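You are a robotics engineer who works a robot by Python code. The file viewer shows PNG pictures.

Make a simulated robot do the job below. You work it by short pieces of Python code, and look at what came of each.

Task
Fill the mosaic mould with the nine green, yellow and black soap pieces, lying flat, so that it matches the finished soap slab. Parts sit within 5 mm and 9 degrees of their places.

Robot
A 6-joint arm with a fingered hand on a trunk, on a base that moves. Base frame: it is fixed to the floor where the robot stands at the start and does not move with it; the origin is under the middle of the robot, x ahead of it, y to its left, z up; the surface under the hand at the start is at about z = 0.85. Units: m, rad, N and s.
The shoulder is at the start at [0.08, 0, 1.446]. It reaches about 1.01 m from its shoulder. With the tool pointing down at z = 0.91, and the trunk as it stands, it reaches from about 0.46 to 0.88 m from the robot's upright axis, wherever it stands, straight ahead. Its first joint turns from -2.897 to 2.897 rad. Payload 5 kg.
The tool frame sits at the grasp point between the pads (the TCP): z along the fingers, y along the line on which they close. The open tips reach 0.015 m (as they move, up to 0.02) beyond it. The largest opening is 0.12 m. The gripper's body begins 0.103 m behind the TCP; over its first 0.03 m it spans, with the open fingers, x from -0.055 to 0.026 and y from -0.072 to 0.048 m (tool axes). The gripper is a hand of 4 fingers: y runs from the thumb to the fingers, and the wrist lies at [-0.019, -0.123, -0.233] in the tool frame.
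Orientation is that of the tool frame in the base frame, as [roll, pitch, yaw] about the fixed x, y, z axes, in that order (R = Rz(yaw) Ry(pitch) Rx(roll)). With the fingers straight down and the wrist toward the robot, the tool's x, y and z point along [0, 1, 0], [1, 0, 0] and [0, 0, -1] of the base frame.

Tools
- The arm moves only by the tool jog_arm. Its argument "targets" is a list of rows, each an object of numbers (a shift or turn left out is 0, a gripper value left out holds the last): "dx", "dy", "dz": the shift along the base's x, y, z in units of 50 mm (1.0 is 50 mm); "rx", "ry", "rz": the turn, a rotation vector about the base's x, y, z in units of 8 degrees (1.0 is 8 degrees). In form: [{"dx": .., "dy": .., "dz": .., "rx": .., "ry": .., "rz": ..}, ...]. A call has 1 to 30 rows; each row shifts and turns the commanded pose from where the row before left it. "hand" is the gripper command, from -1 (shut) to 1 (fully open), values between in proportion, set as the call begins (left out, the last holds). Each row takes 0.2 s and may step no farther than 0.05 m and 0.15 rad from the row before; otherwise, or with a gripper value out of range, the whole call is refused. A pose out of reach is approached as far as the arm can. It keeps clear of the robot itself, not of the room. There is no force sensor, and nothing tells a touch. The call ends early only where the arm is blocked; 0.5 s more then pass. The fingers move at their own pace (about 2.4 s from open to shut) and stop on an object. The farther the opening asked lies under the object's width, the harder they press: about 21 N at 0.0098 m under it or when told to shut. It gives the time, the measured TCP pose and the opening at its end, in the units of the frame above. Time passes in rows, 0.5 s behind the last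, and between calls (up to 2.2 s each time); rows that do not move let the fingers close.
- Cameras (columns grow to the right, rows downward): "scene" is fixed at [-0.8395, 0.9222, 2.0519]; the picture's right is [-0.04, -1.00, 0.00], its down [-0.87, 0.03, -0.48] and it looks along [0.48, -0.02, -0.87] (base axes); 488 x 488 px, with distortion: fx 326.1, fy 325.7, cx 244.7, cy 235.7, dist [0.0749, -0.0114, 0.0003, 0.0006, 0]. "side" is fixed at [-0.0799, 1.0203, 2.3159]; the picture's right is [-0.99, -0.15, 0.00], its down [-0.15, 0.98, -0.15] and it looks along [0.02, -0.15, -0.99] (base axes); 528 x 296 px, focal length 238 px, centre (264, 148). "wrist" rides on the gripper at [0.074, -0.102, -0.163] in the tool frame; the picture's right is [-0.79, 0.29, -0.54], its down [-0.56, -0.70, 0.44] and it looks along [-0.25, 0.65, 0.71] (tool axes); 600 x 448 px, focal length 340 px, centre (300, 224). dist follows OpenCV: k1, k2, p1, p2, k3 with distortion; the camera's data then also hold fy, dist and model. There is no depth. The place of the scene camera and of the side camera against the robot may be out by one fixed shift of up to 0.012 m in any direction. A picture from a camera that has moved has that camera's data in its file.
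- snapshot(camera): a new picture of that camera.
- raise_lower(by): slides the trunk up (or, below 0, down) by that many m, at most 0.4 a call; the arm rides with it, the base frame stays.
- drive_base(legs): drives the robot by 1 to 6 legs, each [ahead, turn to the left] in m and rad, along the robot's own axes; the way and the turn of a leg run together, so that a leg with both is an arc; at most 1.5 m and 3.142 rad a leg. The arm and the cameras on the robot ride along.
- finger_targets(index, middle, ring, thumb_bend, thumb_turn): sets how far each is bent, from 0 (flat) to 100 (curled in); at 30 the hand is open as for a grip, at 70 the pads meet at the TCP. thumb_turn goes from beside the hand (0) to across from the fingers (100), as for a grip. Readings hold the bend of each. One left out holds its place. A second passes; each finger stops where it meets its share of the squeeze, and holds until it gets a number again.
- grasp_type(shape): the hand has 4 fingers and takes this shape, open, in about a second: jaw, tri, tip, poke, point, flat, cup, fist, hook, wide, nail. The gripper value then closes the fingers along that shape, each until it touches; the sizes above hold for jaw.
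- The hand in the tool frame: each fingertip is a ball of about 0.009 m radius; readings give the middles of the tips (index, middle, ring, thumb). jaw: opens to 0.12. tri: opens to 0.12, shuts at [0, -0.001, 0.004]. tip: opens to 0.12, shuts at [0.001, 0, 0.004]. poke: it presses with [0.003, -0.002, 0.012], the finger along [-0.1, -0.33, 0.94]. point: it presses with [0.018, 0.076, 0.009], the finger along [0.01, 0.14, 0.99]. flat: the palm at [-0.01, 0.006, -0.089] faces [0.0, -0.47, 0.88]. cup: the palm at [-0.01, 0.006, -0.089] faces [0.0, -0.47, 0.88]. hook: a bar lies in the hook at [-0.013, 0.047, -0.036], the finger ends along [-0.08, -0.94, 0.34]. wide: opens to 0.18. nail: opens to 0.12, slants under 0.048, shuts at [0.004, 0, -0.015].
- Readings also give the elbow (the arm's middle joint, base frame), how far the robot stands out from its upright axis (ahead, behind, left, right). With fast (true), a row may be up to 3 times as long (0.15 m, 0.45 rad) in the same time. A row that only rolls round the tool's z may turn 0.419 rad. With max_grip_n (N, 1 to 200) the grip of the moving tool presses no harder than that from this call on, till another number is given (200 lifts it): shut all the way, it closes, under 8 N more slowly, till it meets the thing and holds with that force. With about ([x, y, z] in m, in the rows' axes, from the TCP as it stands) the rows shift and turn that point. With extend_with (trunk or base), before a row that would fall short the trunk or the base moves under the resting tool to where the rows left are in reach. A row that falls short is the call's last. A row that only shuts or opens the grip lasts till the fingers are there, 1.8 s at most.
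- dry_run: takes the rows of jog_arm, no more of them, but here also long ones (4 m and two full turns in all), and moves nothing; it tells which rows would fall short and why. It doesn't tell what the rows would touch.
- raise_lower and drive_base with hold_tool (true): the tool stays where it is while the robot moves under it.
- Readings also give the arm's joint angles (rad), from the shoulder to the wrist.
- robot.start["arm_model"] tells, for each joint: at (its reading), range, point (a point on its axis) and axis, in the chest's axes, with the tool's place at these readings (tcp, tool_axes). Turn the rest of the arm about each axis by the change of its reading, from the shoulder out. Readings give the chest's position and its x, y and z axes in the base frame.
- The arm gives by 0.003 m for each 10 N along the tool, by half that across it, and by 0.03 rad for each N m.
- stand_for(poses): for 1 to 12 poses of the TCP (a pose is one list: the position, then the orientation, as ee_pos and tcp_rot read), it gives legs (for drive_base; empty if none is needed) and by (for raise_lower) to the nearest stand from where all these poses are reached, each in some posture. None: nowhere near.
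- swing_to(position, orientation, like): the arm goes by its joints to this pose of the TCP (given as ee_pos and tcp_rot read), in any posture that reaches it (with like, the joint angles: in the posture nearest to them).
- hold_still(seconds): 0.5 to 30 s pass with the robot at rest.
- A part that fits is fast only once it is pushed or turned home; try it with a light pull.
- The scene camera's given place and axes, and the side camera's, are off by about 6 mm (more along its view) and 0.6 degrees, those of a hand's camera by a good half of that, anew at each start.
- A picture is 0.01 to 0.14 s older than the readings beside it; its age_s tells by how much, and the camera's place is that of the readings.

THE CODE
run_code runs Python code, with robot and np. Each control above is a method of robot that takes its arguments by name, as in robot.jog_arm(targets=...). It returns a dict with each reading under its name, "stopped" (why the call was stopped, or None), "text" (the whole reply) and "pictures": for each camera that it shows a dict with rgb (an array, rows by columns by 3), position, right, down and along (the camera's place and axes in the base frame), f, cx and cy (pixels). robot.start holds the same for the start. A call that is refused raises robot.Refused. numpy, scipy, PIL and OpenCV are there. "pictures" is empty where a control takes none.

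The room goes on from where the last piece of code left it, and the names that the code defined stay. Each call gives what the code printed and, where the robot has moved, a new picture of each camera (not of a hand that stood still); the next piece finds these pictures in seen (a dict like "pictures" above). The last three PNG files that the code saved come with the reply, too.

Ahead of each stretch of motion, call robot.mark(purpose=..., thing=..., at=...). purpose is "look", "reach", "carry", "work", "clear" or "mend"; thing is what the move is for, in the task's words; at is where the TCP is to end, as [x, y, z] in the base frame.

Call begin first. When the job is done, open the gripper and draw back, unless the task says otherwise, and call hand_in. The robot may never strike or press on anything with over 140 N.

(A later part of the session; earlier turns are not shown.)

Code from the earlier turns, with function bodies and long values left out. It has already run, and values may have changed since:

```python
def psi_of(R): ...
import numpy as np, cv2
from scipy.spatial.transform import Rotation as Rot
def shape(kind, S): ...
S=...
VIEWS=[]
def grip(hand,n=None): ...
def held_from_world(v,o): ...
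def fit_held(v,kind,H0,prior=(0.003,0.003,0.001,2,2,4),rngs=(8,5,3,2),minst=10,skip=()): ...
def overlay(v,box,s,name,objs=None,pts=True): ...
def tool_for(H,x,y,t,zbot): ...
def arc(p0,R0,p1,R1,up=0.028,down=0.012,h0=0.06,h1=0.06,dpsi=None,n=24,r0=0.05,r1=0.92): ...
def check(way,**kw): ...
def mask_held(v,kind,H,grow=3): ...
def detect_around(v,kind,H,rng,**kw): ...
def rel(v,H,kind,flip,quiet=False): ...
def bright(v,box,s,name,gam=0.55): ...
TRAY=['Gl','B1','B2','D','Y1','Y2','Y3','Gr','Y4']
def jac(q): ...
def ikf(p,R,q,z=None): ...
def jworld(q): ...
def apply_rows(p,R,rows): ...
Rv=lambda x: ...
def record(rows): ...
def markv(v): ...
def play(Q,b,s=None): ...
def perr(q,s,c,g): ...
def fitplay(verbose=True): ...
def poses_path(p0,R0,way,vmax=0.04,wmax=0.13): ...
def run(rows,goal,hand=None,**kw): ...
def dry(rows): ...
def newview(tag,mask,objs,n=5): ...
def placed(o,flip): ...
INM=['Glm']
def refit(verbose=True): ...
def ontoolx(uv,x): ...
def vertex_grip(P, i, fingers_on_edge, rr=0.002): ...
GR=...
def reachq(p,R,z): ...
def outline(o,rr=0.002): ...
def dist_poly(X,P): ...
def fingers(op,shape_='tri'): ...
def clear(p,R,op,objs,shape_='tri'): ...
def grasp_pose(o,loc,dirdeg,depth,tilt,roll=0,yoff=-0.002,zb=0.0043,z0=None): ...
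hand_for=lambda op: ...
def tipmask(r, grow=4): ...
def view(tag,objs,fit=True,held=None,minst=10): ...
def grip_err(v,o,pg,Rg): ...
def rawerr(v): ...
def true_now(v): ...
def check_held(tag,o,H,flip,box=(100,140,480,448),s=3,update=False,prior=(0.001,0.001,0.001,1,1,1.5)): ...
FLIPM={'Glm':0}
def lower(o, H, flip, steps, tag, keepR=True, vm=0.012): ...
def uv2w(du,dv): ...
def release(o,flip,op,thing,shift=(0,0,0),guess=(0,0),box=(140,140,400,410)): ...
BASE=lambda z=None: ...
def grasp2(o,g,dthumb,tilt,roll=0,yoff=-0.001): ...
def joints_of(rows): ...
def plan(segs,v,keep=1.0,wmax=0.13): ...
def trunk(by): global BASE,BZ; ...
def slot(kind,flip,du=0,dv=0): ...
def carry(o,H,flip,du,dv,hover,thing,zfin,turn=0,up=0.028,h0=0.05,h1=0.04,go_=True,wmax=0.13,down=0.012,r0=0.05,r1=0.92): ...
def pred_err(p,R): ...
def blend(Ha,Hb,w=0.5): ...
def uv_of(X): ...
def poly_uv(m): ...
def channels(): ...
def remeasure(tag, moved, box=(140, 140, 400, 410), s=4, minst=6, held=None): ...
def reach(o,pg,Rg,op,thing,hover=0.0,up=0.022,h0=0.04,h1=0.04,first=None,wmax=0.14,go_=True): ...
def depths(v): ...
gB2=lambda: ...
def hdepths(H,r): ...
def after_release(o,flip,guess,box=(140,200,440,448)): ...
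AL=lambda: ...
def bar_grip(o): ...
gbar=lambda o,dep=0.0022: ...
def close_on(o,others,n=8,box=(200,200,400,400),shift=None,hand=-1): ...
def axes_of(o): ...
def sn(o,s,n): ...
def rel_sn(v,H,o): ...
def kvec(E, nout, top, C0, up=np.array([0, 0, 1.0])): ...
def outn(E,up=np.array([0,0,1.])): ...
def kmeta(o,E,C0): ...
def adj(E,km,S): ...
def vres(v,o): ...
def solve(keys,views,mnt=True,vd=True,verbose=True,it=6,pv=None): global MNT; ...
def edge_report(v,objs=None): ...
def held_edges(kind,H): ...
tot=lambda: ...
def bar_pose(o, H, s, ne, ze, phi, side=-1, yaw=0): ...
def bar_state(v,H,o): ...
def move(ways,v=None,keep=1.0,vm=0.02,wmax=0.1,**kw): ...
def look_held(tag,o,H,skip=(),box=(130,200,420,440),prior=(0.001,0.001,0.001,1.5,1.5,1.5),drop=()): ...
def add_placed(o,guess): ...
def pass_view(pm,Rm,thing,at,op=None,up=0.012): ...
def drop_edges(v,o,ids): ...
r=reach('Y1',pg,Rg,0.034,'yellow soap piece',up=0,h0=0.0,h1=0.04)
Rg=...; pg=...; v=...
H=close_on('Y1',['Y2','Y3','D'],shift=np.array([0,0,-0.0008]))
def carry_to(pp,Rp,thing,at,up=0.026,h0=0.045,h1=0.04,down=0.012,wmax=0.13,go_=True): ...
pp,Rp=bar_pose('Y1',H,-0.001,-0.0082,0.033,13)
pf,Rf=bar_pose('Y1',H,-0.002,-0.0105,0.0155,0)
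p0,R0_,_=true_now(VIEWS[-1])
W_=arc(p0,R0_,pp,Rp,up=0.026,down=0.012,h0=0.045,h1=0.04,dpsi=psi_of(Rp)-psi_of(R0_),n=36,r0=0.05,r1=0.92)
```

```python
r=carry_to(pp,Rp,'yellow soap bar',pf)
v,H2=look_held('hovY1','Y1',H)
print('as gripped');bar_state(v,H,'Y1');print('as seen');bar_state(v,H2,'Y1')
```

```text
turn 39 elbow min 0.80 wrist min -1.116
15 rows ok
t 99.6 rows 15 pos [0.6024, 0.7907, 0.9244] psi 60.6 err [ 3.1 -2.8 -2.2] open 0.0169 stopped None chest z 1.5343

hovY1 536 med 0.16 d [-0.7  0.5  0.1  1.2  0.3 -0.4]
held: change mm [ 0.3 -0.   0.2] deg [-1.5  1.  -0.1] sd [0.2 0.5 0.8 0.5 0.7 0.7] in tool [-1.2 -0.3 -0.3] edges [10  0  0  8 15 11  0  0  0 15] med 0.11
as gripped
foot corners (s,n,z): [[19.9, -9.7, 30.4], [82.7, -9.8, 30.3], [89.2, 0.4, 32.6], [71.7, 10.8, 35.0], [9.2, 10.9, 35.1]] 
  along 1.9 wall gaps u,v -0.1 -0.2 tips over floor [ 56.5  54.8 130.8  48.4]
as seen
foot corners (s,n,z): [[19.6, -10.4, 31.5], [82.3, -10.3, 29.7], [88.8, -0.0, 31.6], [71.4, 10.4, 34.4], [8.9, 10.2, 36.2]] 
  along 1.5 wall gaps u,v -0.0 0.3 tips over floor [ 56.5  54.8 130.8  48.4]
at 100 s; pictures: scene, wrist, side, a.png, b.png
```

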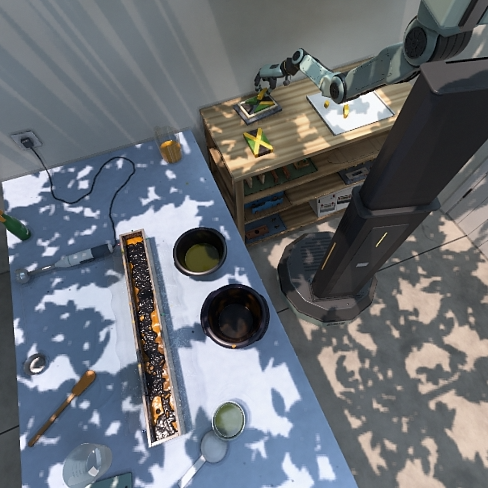

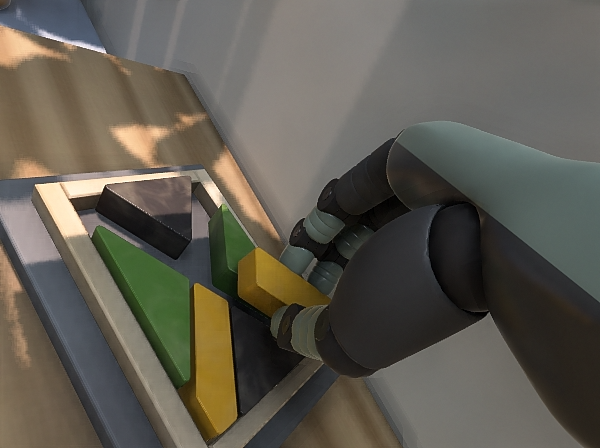

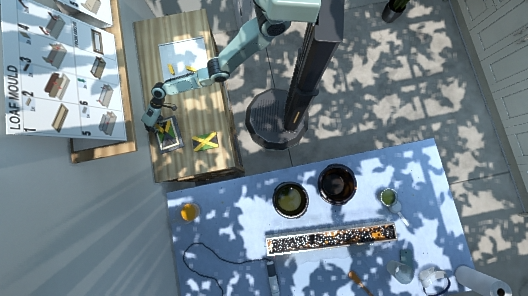

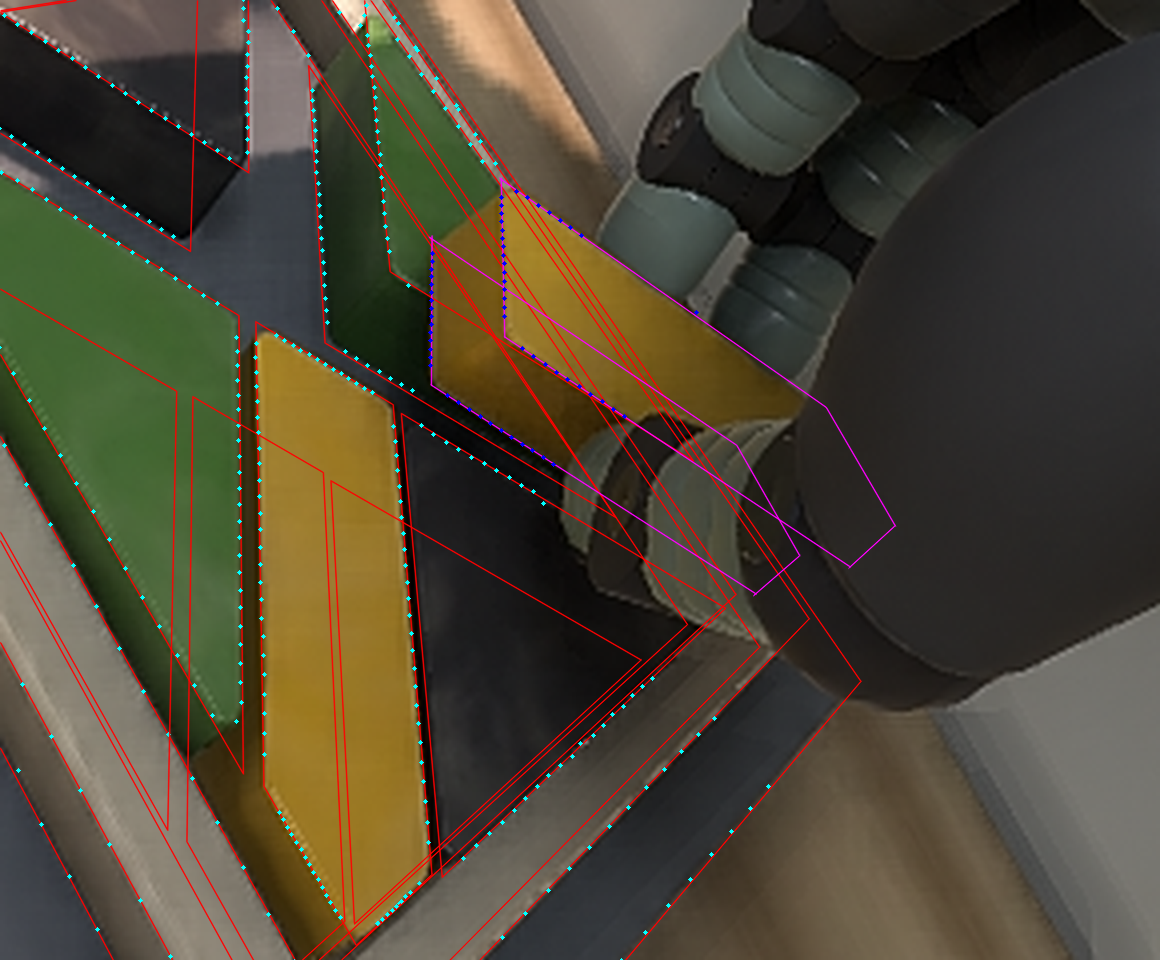

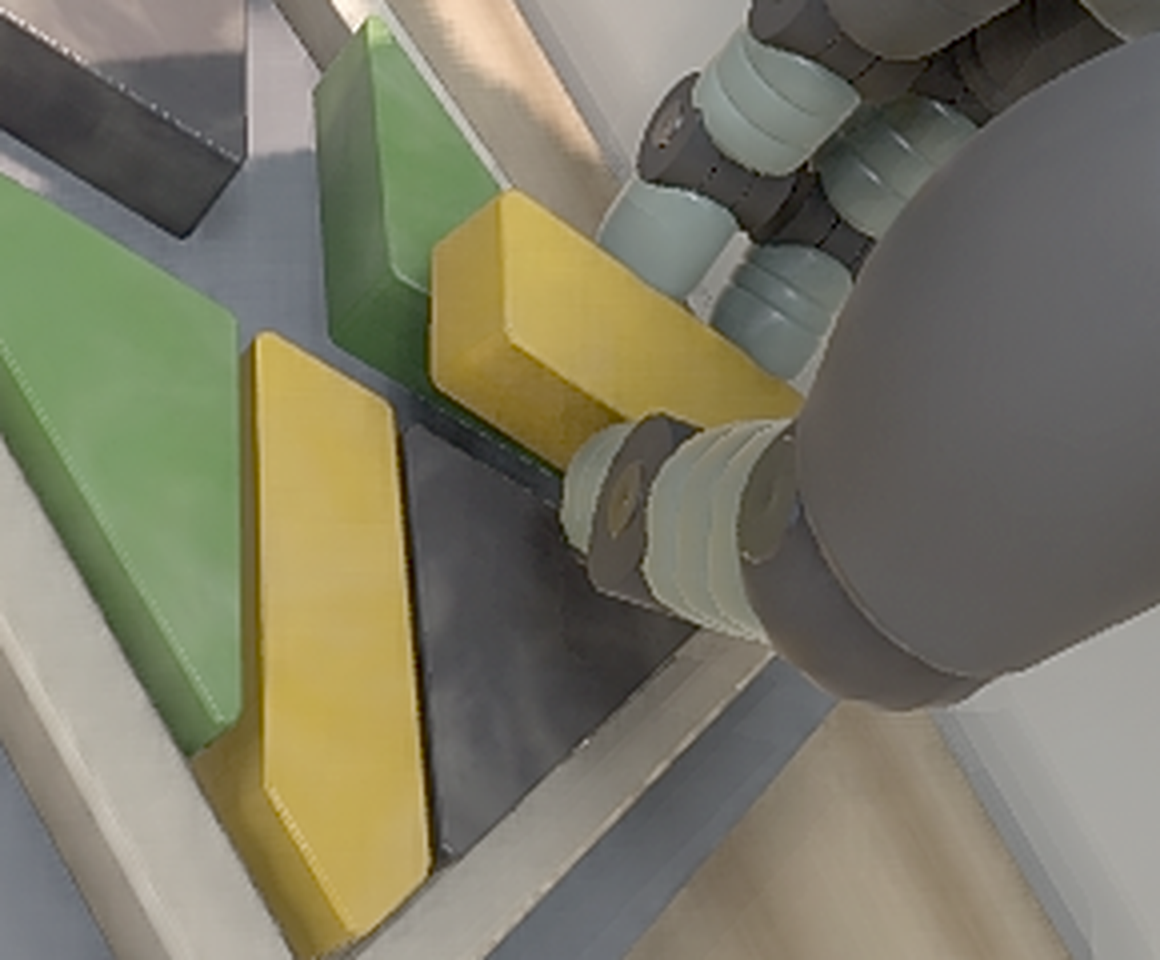

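```python
H=H2;o='Y1'
r=move([bar_pose(o,H,-0.0015,-0.0080,0.0275,13),bar_pose(o,H,-0.0015,-0.0080,0.0212,13)],vm=0.012)
v,H2=look_held('inY1',o,H);v['touch']=True
print('as gripped');bar_state(v,H,o);print('as seen');bar_state(v,H2,o);print(r['fingertips'])
```

```text
t 100.4 rows 2 pos [0.599, 0.7956, 0.9156] psi 60.8 err [0.2 1.3 1. ] open 0.0169 stopped None chest z 1.5349

inY1 510 med 0.18 d [-0.2 -0.3 -0.5  0.3 -0.1  0.9]
held: change mm [ 0.1 -0.1 -0.1] deg [-0.2  0.2 -0.2] sd [0.2 0.5 0.8 0.5 0.7 0.7] in tool [-1.2 -0.4 -0.2] edges [10  0  0  8 15 11  0  0  0 15] med 0.08
as gripped
foot corners (s,n,z): [[16.0, -7.6, 21.3], [78.8, -7.5, 21.2], [85.2, 2.7, 23.6], [67.8, 13.1, 26.1], [5.3, 13.0, 26.2]] 
  along -2.1 wall gaps u,v 4.5 -0.2 tips over floor [ 47.4  46.3 121.9  38.7]
as seen
foot corners (s,n,z): [[15.9, -7.6, 21.4], [78.7, -7.7, 20.9], [85.1, 2.5, 23.2], [67.7, 12.9, 25.8], [5.2, 13.0, 26.3]] 
  along -2.2 wall gaps u,v 4.4 0.0 tips over floor [ 47.4  46.3 121.9  38.7]
[[0.0111, 0.0184, 0.0035], [-0.0124, 0.0167, 0.0047], [-0.0331, -0.0049, -0.078], [0.0002, -0.018, 0.0037]]
at 100 s; pictures: scene, wrist, side, a.png, b.png
```

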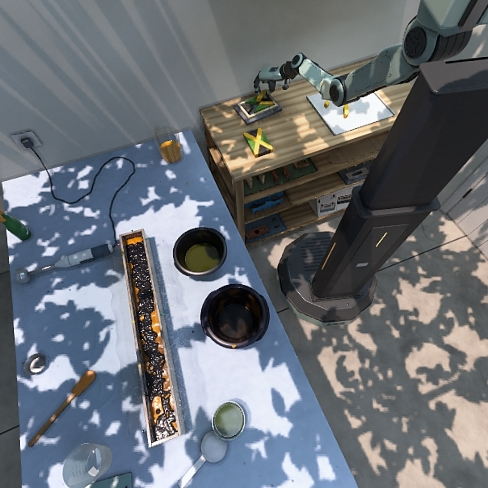

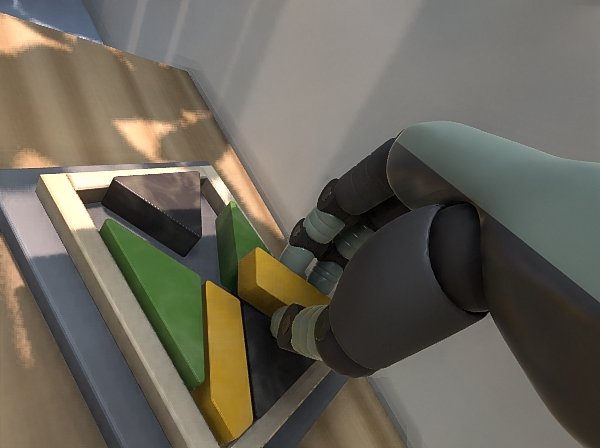

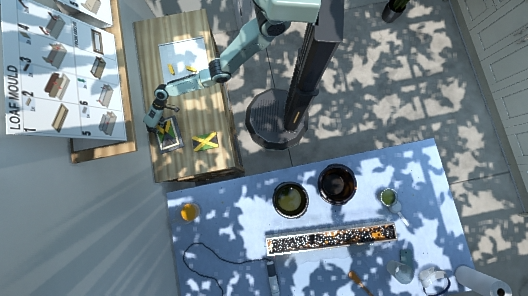

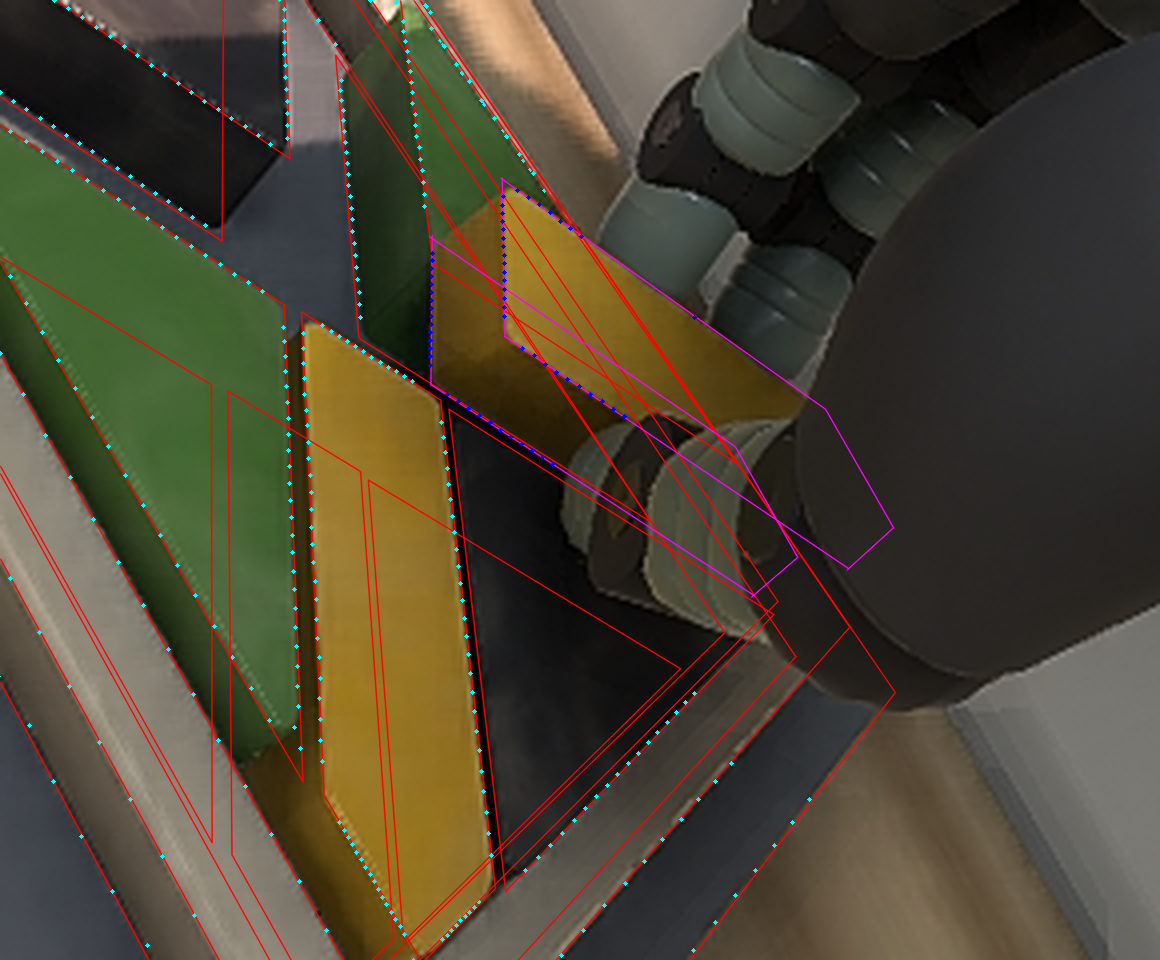

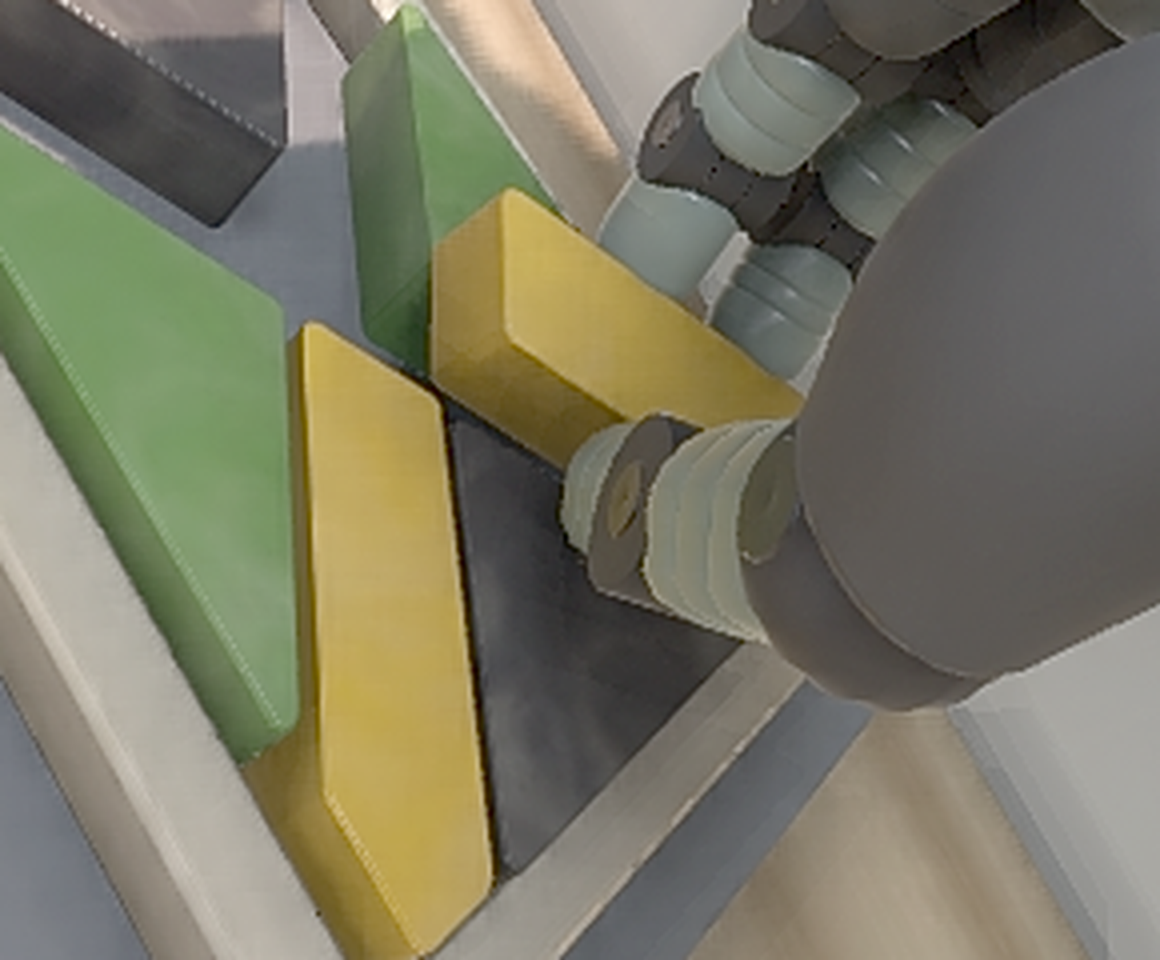

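```python
H=H2
r=move([bar_pose(o,H,-0.002,-0.0112,0.0210,12),bar_pose(o,H,-0.002,-0.0114,0.0198,6),bar_pose(o,H,-0.002,-0.0108,0.0168,0)],vm=0.012)
v,H2=look_held('lvY1',o,H,drop=('B1m','Y4m'));v['touch']=True
print('as gripped');bar_state(v,H,o);print('as seen');bar_state(v,H2,o);print(r['fingertips'])
```

```text
t 102.3 rows 7 pos [0.599, 0.7996, 0.9096] psi 60.9 err [-0.8  2.6  1.2] open 0.0183 stopped None chest z 1.5344

lvY1 427 med 0.17 d [0.1 0.1 0.4 0.2 0.3 0.5]
held: change mm [ 0.3  0.1 -0.1] deg [ 0.3 -0.4  0.8] sd [0.2 0.5 0.8 0.5 0.7 0.7] in tool [-1.5 -0.5 -0. ] edges [11  0  0  7 16 13  0  0  0 15] med 0.07
as gripped
foot corners (s,n,z): [[14.4, -9.2, 18.8], [77.2, -9.3, 18.8], [83.6, 1.2, 18.8], [66.2, 11.9, 18.8], [3.7, 12.0, 18.8]] 
  along -3.7 wall gaps u,v 5.0 2.0 tips over floor [ 38.4  39.2 121.2  40.4]
as seen
foot corners (s,n,z): [[15.1, -9.7, 18.4], [77.8, -8.9, 19.0], [84.1, 1.6, 19.1], [66.5, 12.1, 18.9], [4.0, 11.3, 18.3]] 
  along -3.2 wall gaps u,v 4.7 1.3 tips over floor [ 38.4  39.2 121.2  40.4]
[[0.0107, 0.0168, 0.0039], [-0.0107, 0.0173, 0.0037], [-0.0331, -0.0049, -0.078], [-0.0018, -0.0186, 0.0019]]
at 102 s; pictures: scene, wrist, side, a.png, b.png
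```

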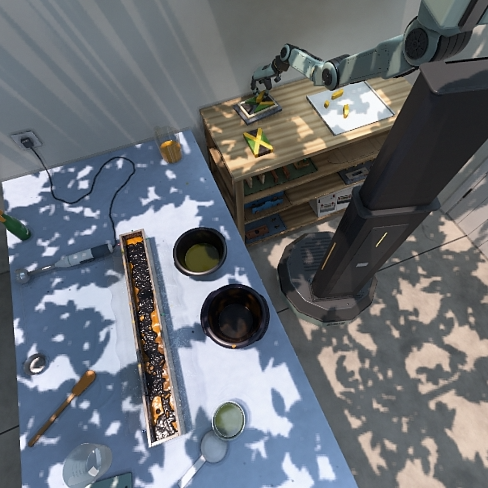

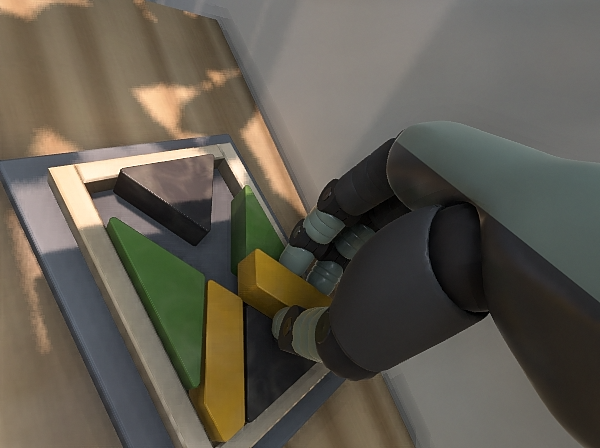

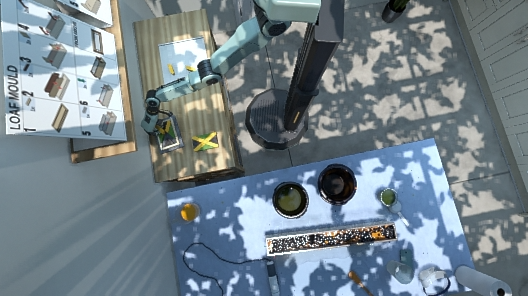

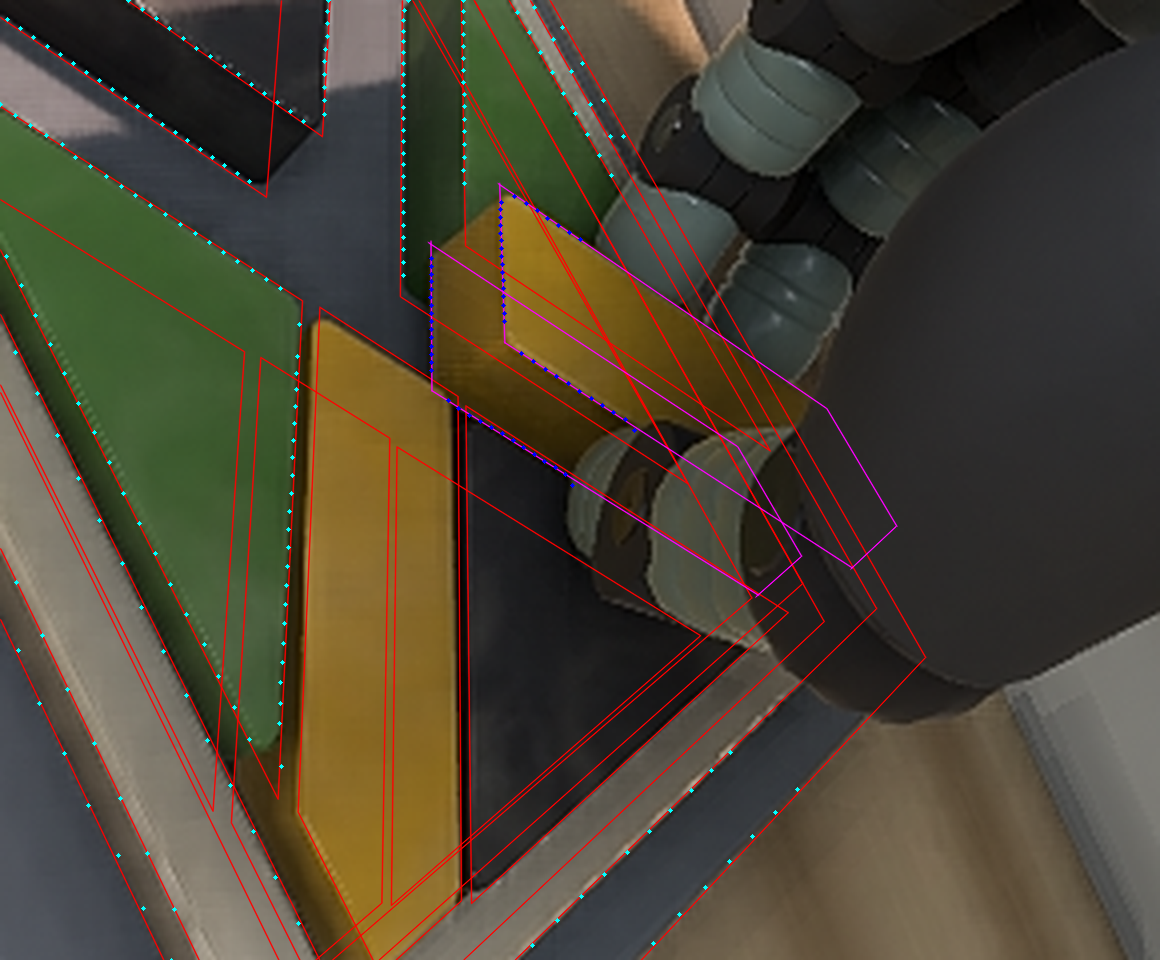

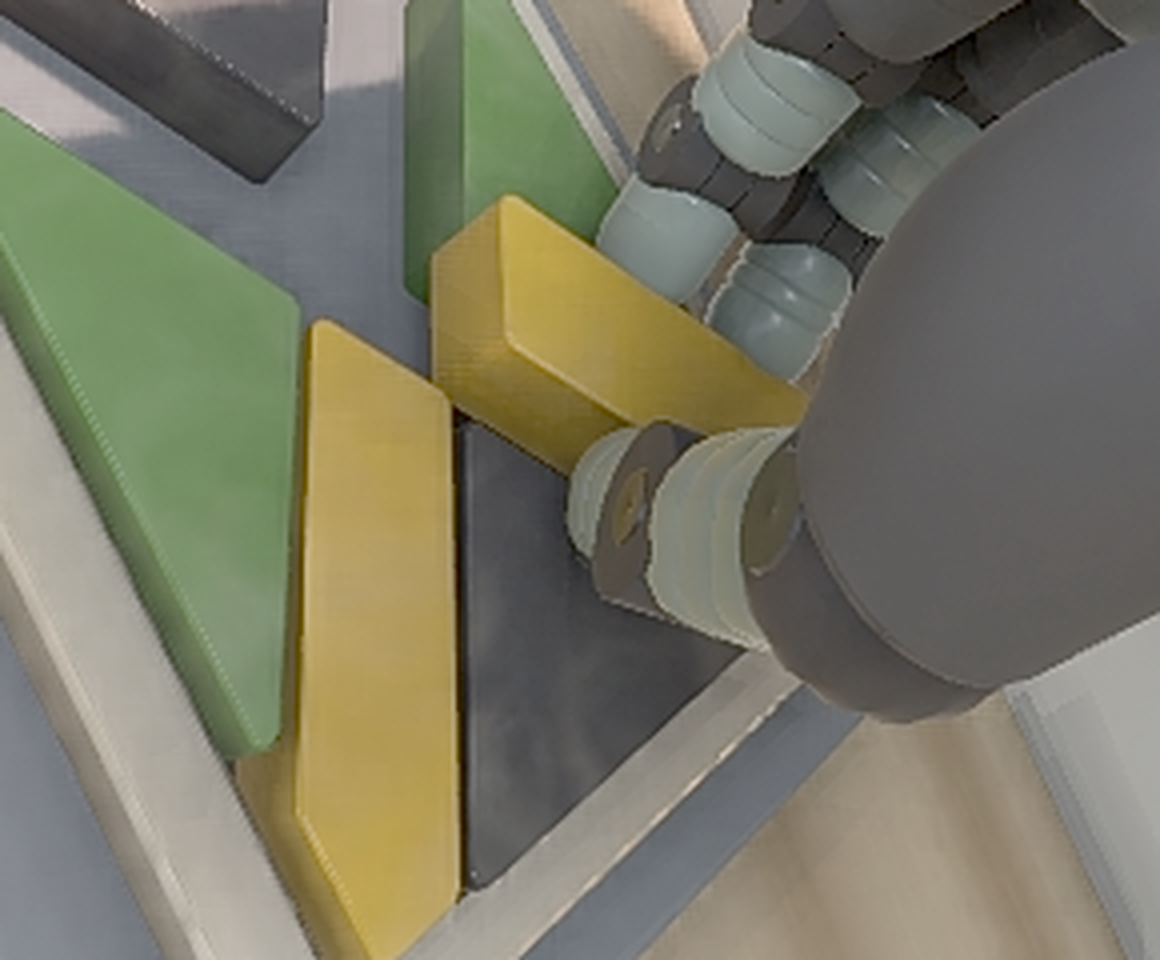

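```python
Hm=((H[0]+H2[0])/2,H[1]@Rv(Rot.from_matrix(H[1].T@H2[1]).as_rotvec()/2));H=Hm
r=move([bar_pose(o,H,-0.0016,-0.0106,0.0153,0)],vm=0.012)
v,H2=look_held('dnY1',o,H,drop=('B1m','Y4m'),skip=(8,9));v['touch']=True
print('as gripped');bar_state(v,H,o);print('as seen');bar_state(v,H2,o);print(r['fingertips'])
```

```text
t 102.8 rows 1 pos [0.6011, 0.7975, 0.9069] psi 60.9 err [ 1.   0.4 -0.1] open 0.0185 stopped None chest z 1.5345

dnY1 424 med 0.19 d [-0.3  0.4  0.5  1.   0.4 -0.2]
held: change mm [0. 0. 0.] deg [ 0.  -0.3  0.5] sd [0.3 0.6 0.8 1.3 1.1 1. ] in tool [-1.4 -0.4 -0.1] edges [10  0  0  7 16  2] med 0.07
as gripped
foot corners (s,n,z): [[16.5, -10.5, 15.6], [79.3, -10.2, 16.0], [85.7, 0.3, 16.0], [68.2, 10.9, 15.9], [5.7, 10.5, 15.5]] 
  along -1.6 wall gaps u,v 2.7 1.6 tips over floor [ 35.4  36.2 118.2  36. ]
as seen
foot corners (s,n,z): [[16.8, -10.8, 15.5], [79.6, -9.9, 16.2], [85.8, 0.6, 16.2], [68.2, 11.0, 16.0], [5.7, 10.1, 15.3]] 
  along -1.5 wall gaps u,v 2.7 1.3 tips over floor [ 35.4  36.2 118.2  36. ]
[[0.0107, 0.0168, 0.0039], [-0.0107, 0.0173, 0.0037], [-0.0331, -0.0049, -0.078], [-0.0001, -0.019, 0.0032]]
at 103 s; pictures: scene, wrist, side, a.png, b.png
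```

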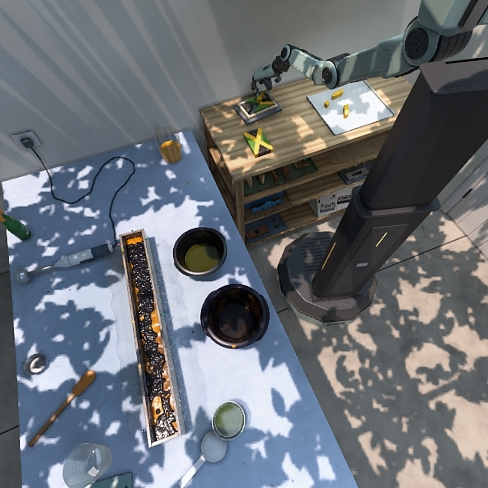

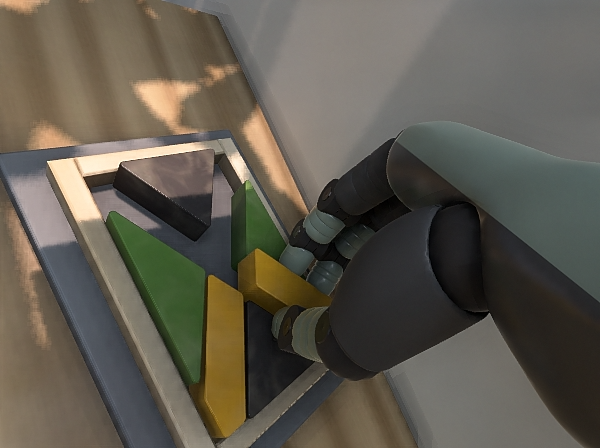

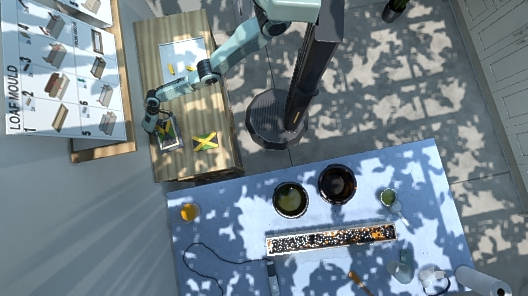

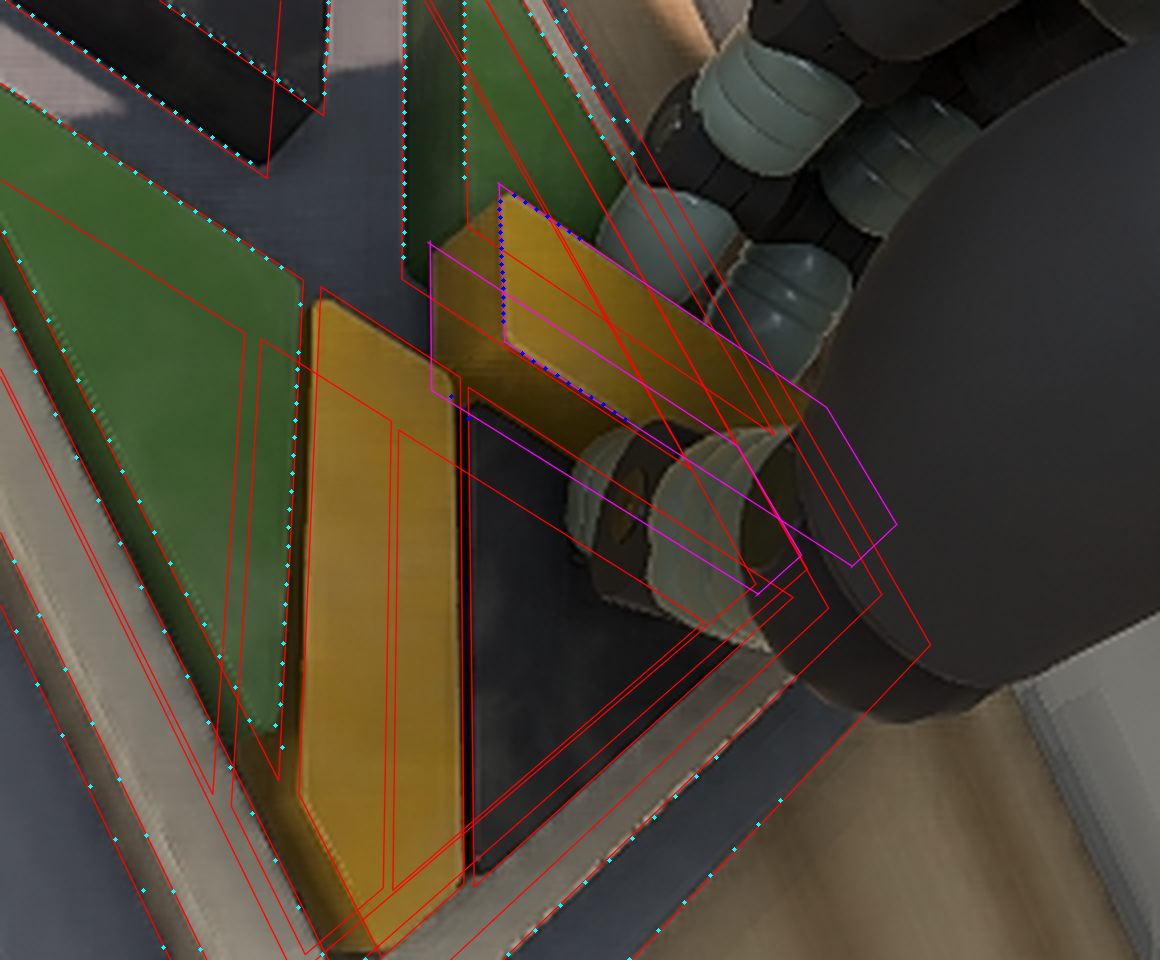

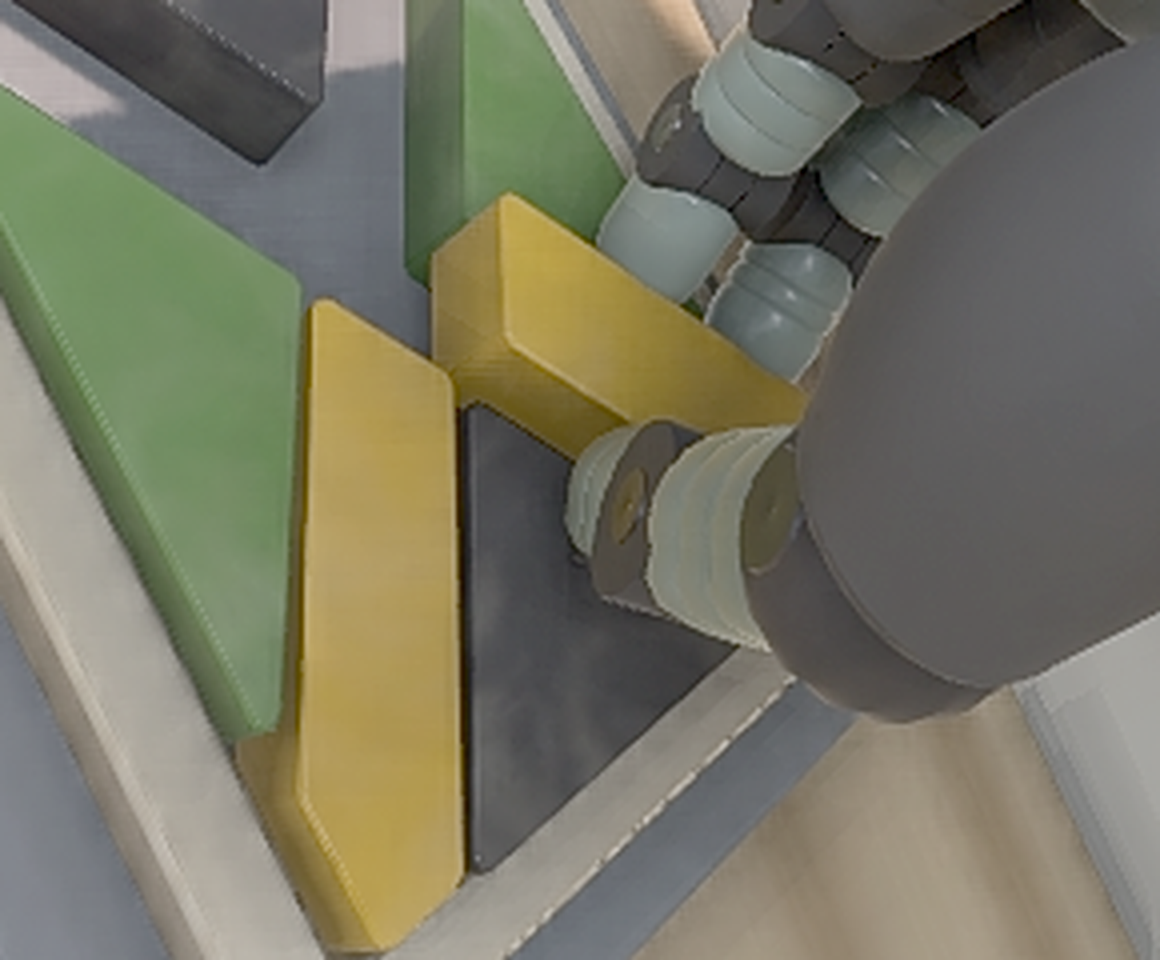

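```python
robot.mark(purpose='clear',thing='yellow soap bar',at=[0.601,0.7975,0.907])
r=grip(hand_for(0.030))
add_placed('Y1',sn('Y1',-0.0015,0.0))
v=view('relY1',['mould','Grm','B2m'],fit=True);v['touch']=True
overlay(v,(130,200,420,440),4,'a.png',objs=['mould']+INM,pts=False);bright(v,(130,200,420,440),4,'b.png')
```

```text
t 104.3 pos [0.6014, 0.7975, 0.9068] open 0.0323 bend [60.0, 61.0, 100.0, 58.0, 100.0] tips [[0.0109, 0.0234, 0.006], [-0.0113, 0.023, 0.0048], [-0.0331, -0.0049, -0.078], [-0.0002, -0.0268, 0.0029]] stopped None

relY1 372 med 0.17 d [-0.3  0.4  0.4  0.8  0.3 -0.1]
at 104 s; pictures: scene, wrist, side, a.png, b.png
```

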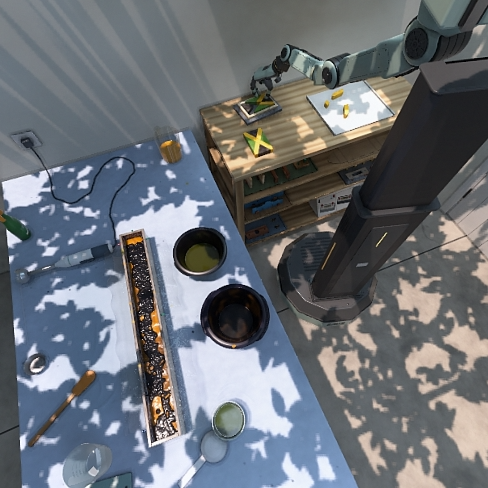

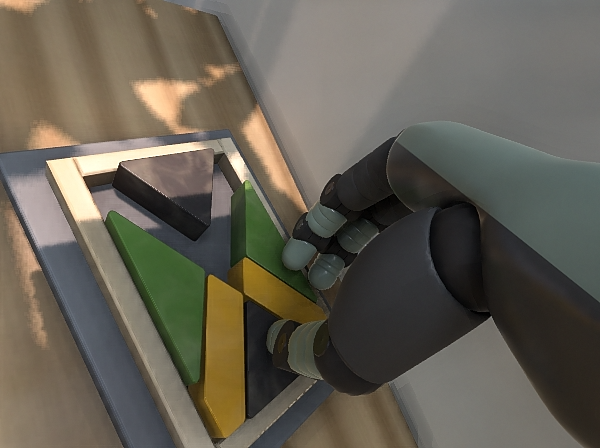

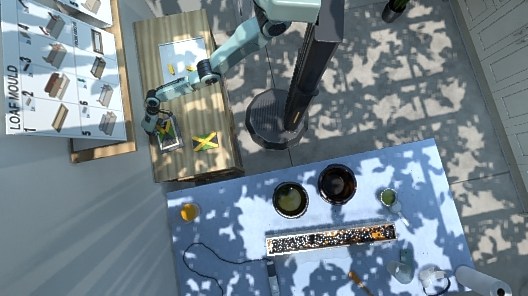

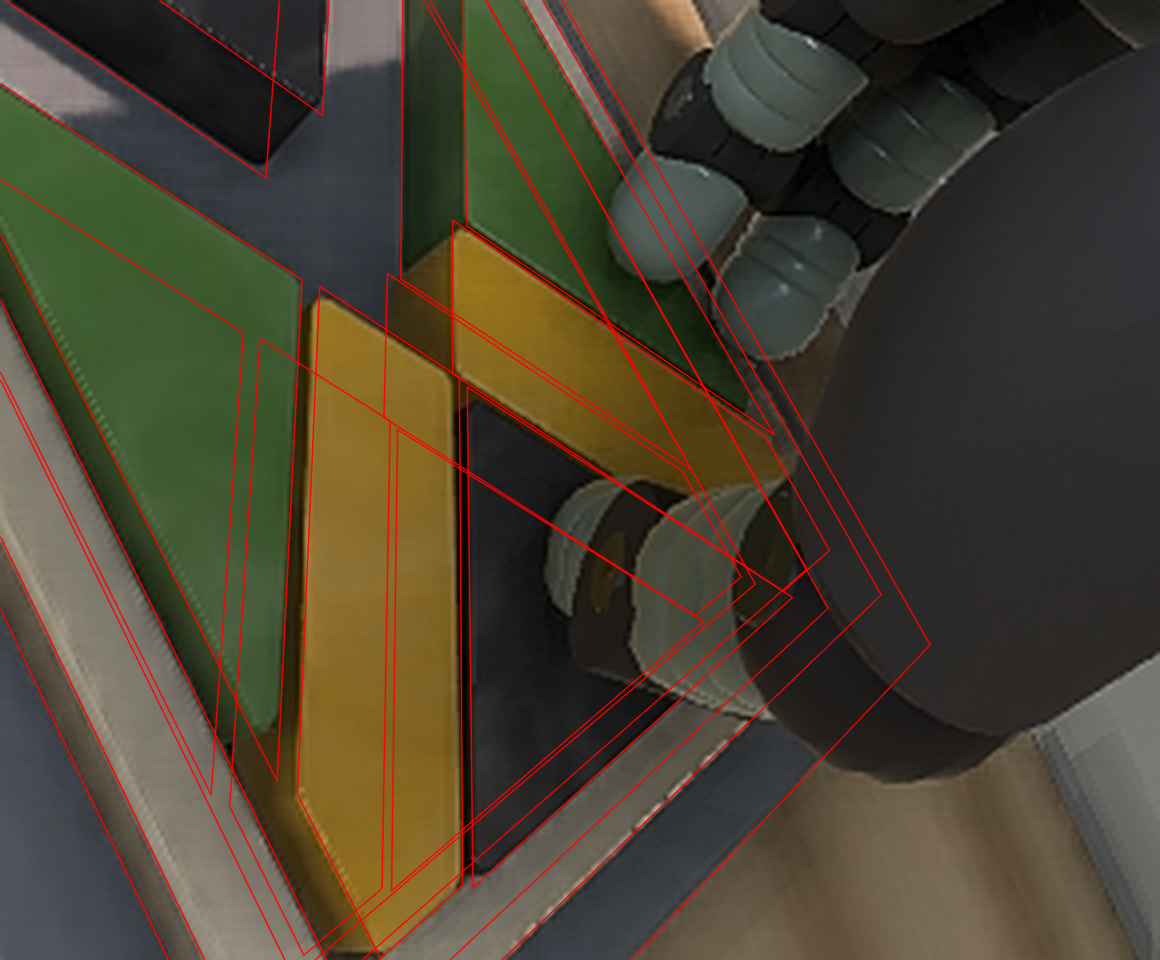

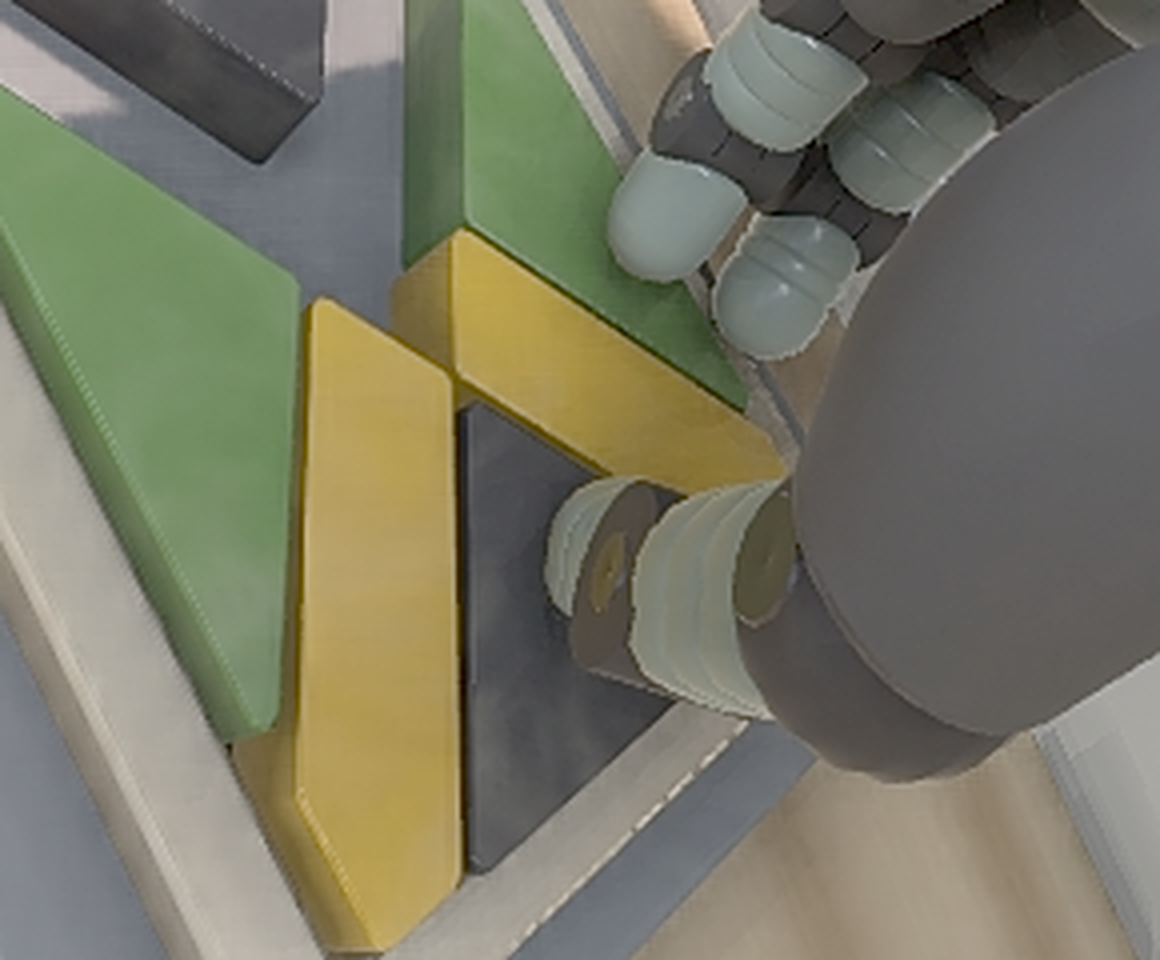

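```python
print(GR);print(TRAY)
S0=dict(S)
v=remeasure('relY1b',['Y1m','Y4m','B1m'],box=(130,200,420,440))
print(np.round(shape('D',S)[0]*1000,1))
```

```text
{'B1': (array([ 0.0027, -0.0078]), np.float64(121.52432952279716), np.float64(0.052626295505585445)), 'B2': (array([ 0.0005, -0.0044]), np.float64(-58.46813186315172), np.float64(0.04466486725633535)), 'Gr': (array([ 0.    , -0.0027]), np.float64(-90.0), np.float64(0.026844551704443272)), 'Y1': ((0, 0), np.float64(121.52432952279716), 0.021), 'Y3': ((0, 0), np.float64(-58.47567047720284), 0.021), 'Y2': ((0, 0), np.float64(-121.52432952279716), 0.021), 'Y4': ((0, 0), np.float64(58.47567047720283), 0.021), 'D': ((0, 0), np.float64(-121.52432952279716), 0.021)}
['Gl', 'B1', 'B2', 'D', 'Y1', 'Y2', 'Y3', 'Gr', 'Y4']
Y1mx=601.5(0.3) Y1my=796.7(0.2) Y1mt=-60.8(0.5) Y4mx=559.4(0.1) Y4my=772.5(0.2) Y4mt=-60.7(0.2) B1mx=587.9(0.2) B1my=767.6(0.3) B1mt=-60.6(0.4)
relY1b 641 med 0.18 d [-0.3  0.4  0.4  0.7 -0.   0.1]
Glm off (u,v) mm [0.9 0.5] yaw 0.7
B1m off (u,v) mm [ 0.7 -1.3] yaw 1.1
Grm off (u,v) mm [-1.3 -0.7] yaw 0.3
B2m off (u,v) mm [-0.9  1.2] yaw -0.3
Y4m off (u,v) mm [-0.4  0.5] yaw 1.0
Y1m off (u,v) mm [-1.7 -0.2] yaw 0.8
+u+v black,green side at s=22/65: [[-13.3, 11.3], [-12.5, 11.8]] width [24.6 24.3] bar 21.1
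+u-v black,green side at s=22/65: [[-10.1, 12.6], [-10.9, 12.3]] width [22.7 23.3] bar 21.1
-u+v black,green side at s=22/65: [[-11.0, 12.2], [-10.7, 11.7]] width [23.2 22.4] bar 21.1
-u-v black,green side at s=22/65: [[-12.7, 11.3], [-12.9, 11.5]] width [23.9 24.4] bar 21.1
[[ 20.2   0. ]
 [  0.   12.4]
 [-20.2   0. ]
 [  0.  -12.4]]
at 104 s; pictures: a.png
```

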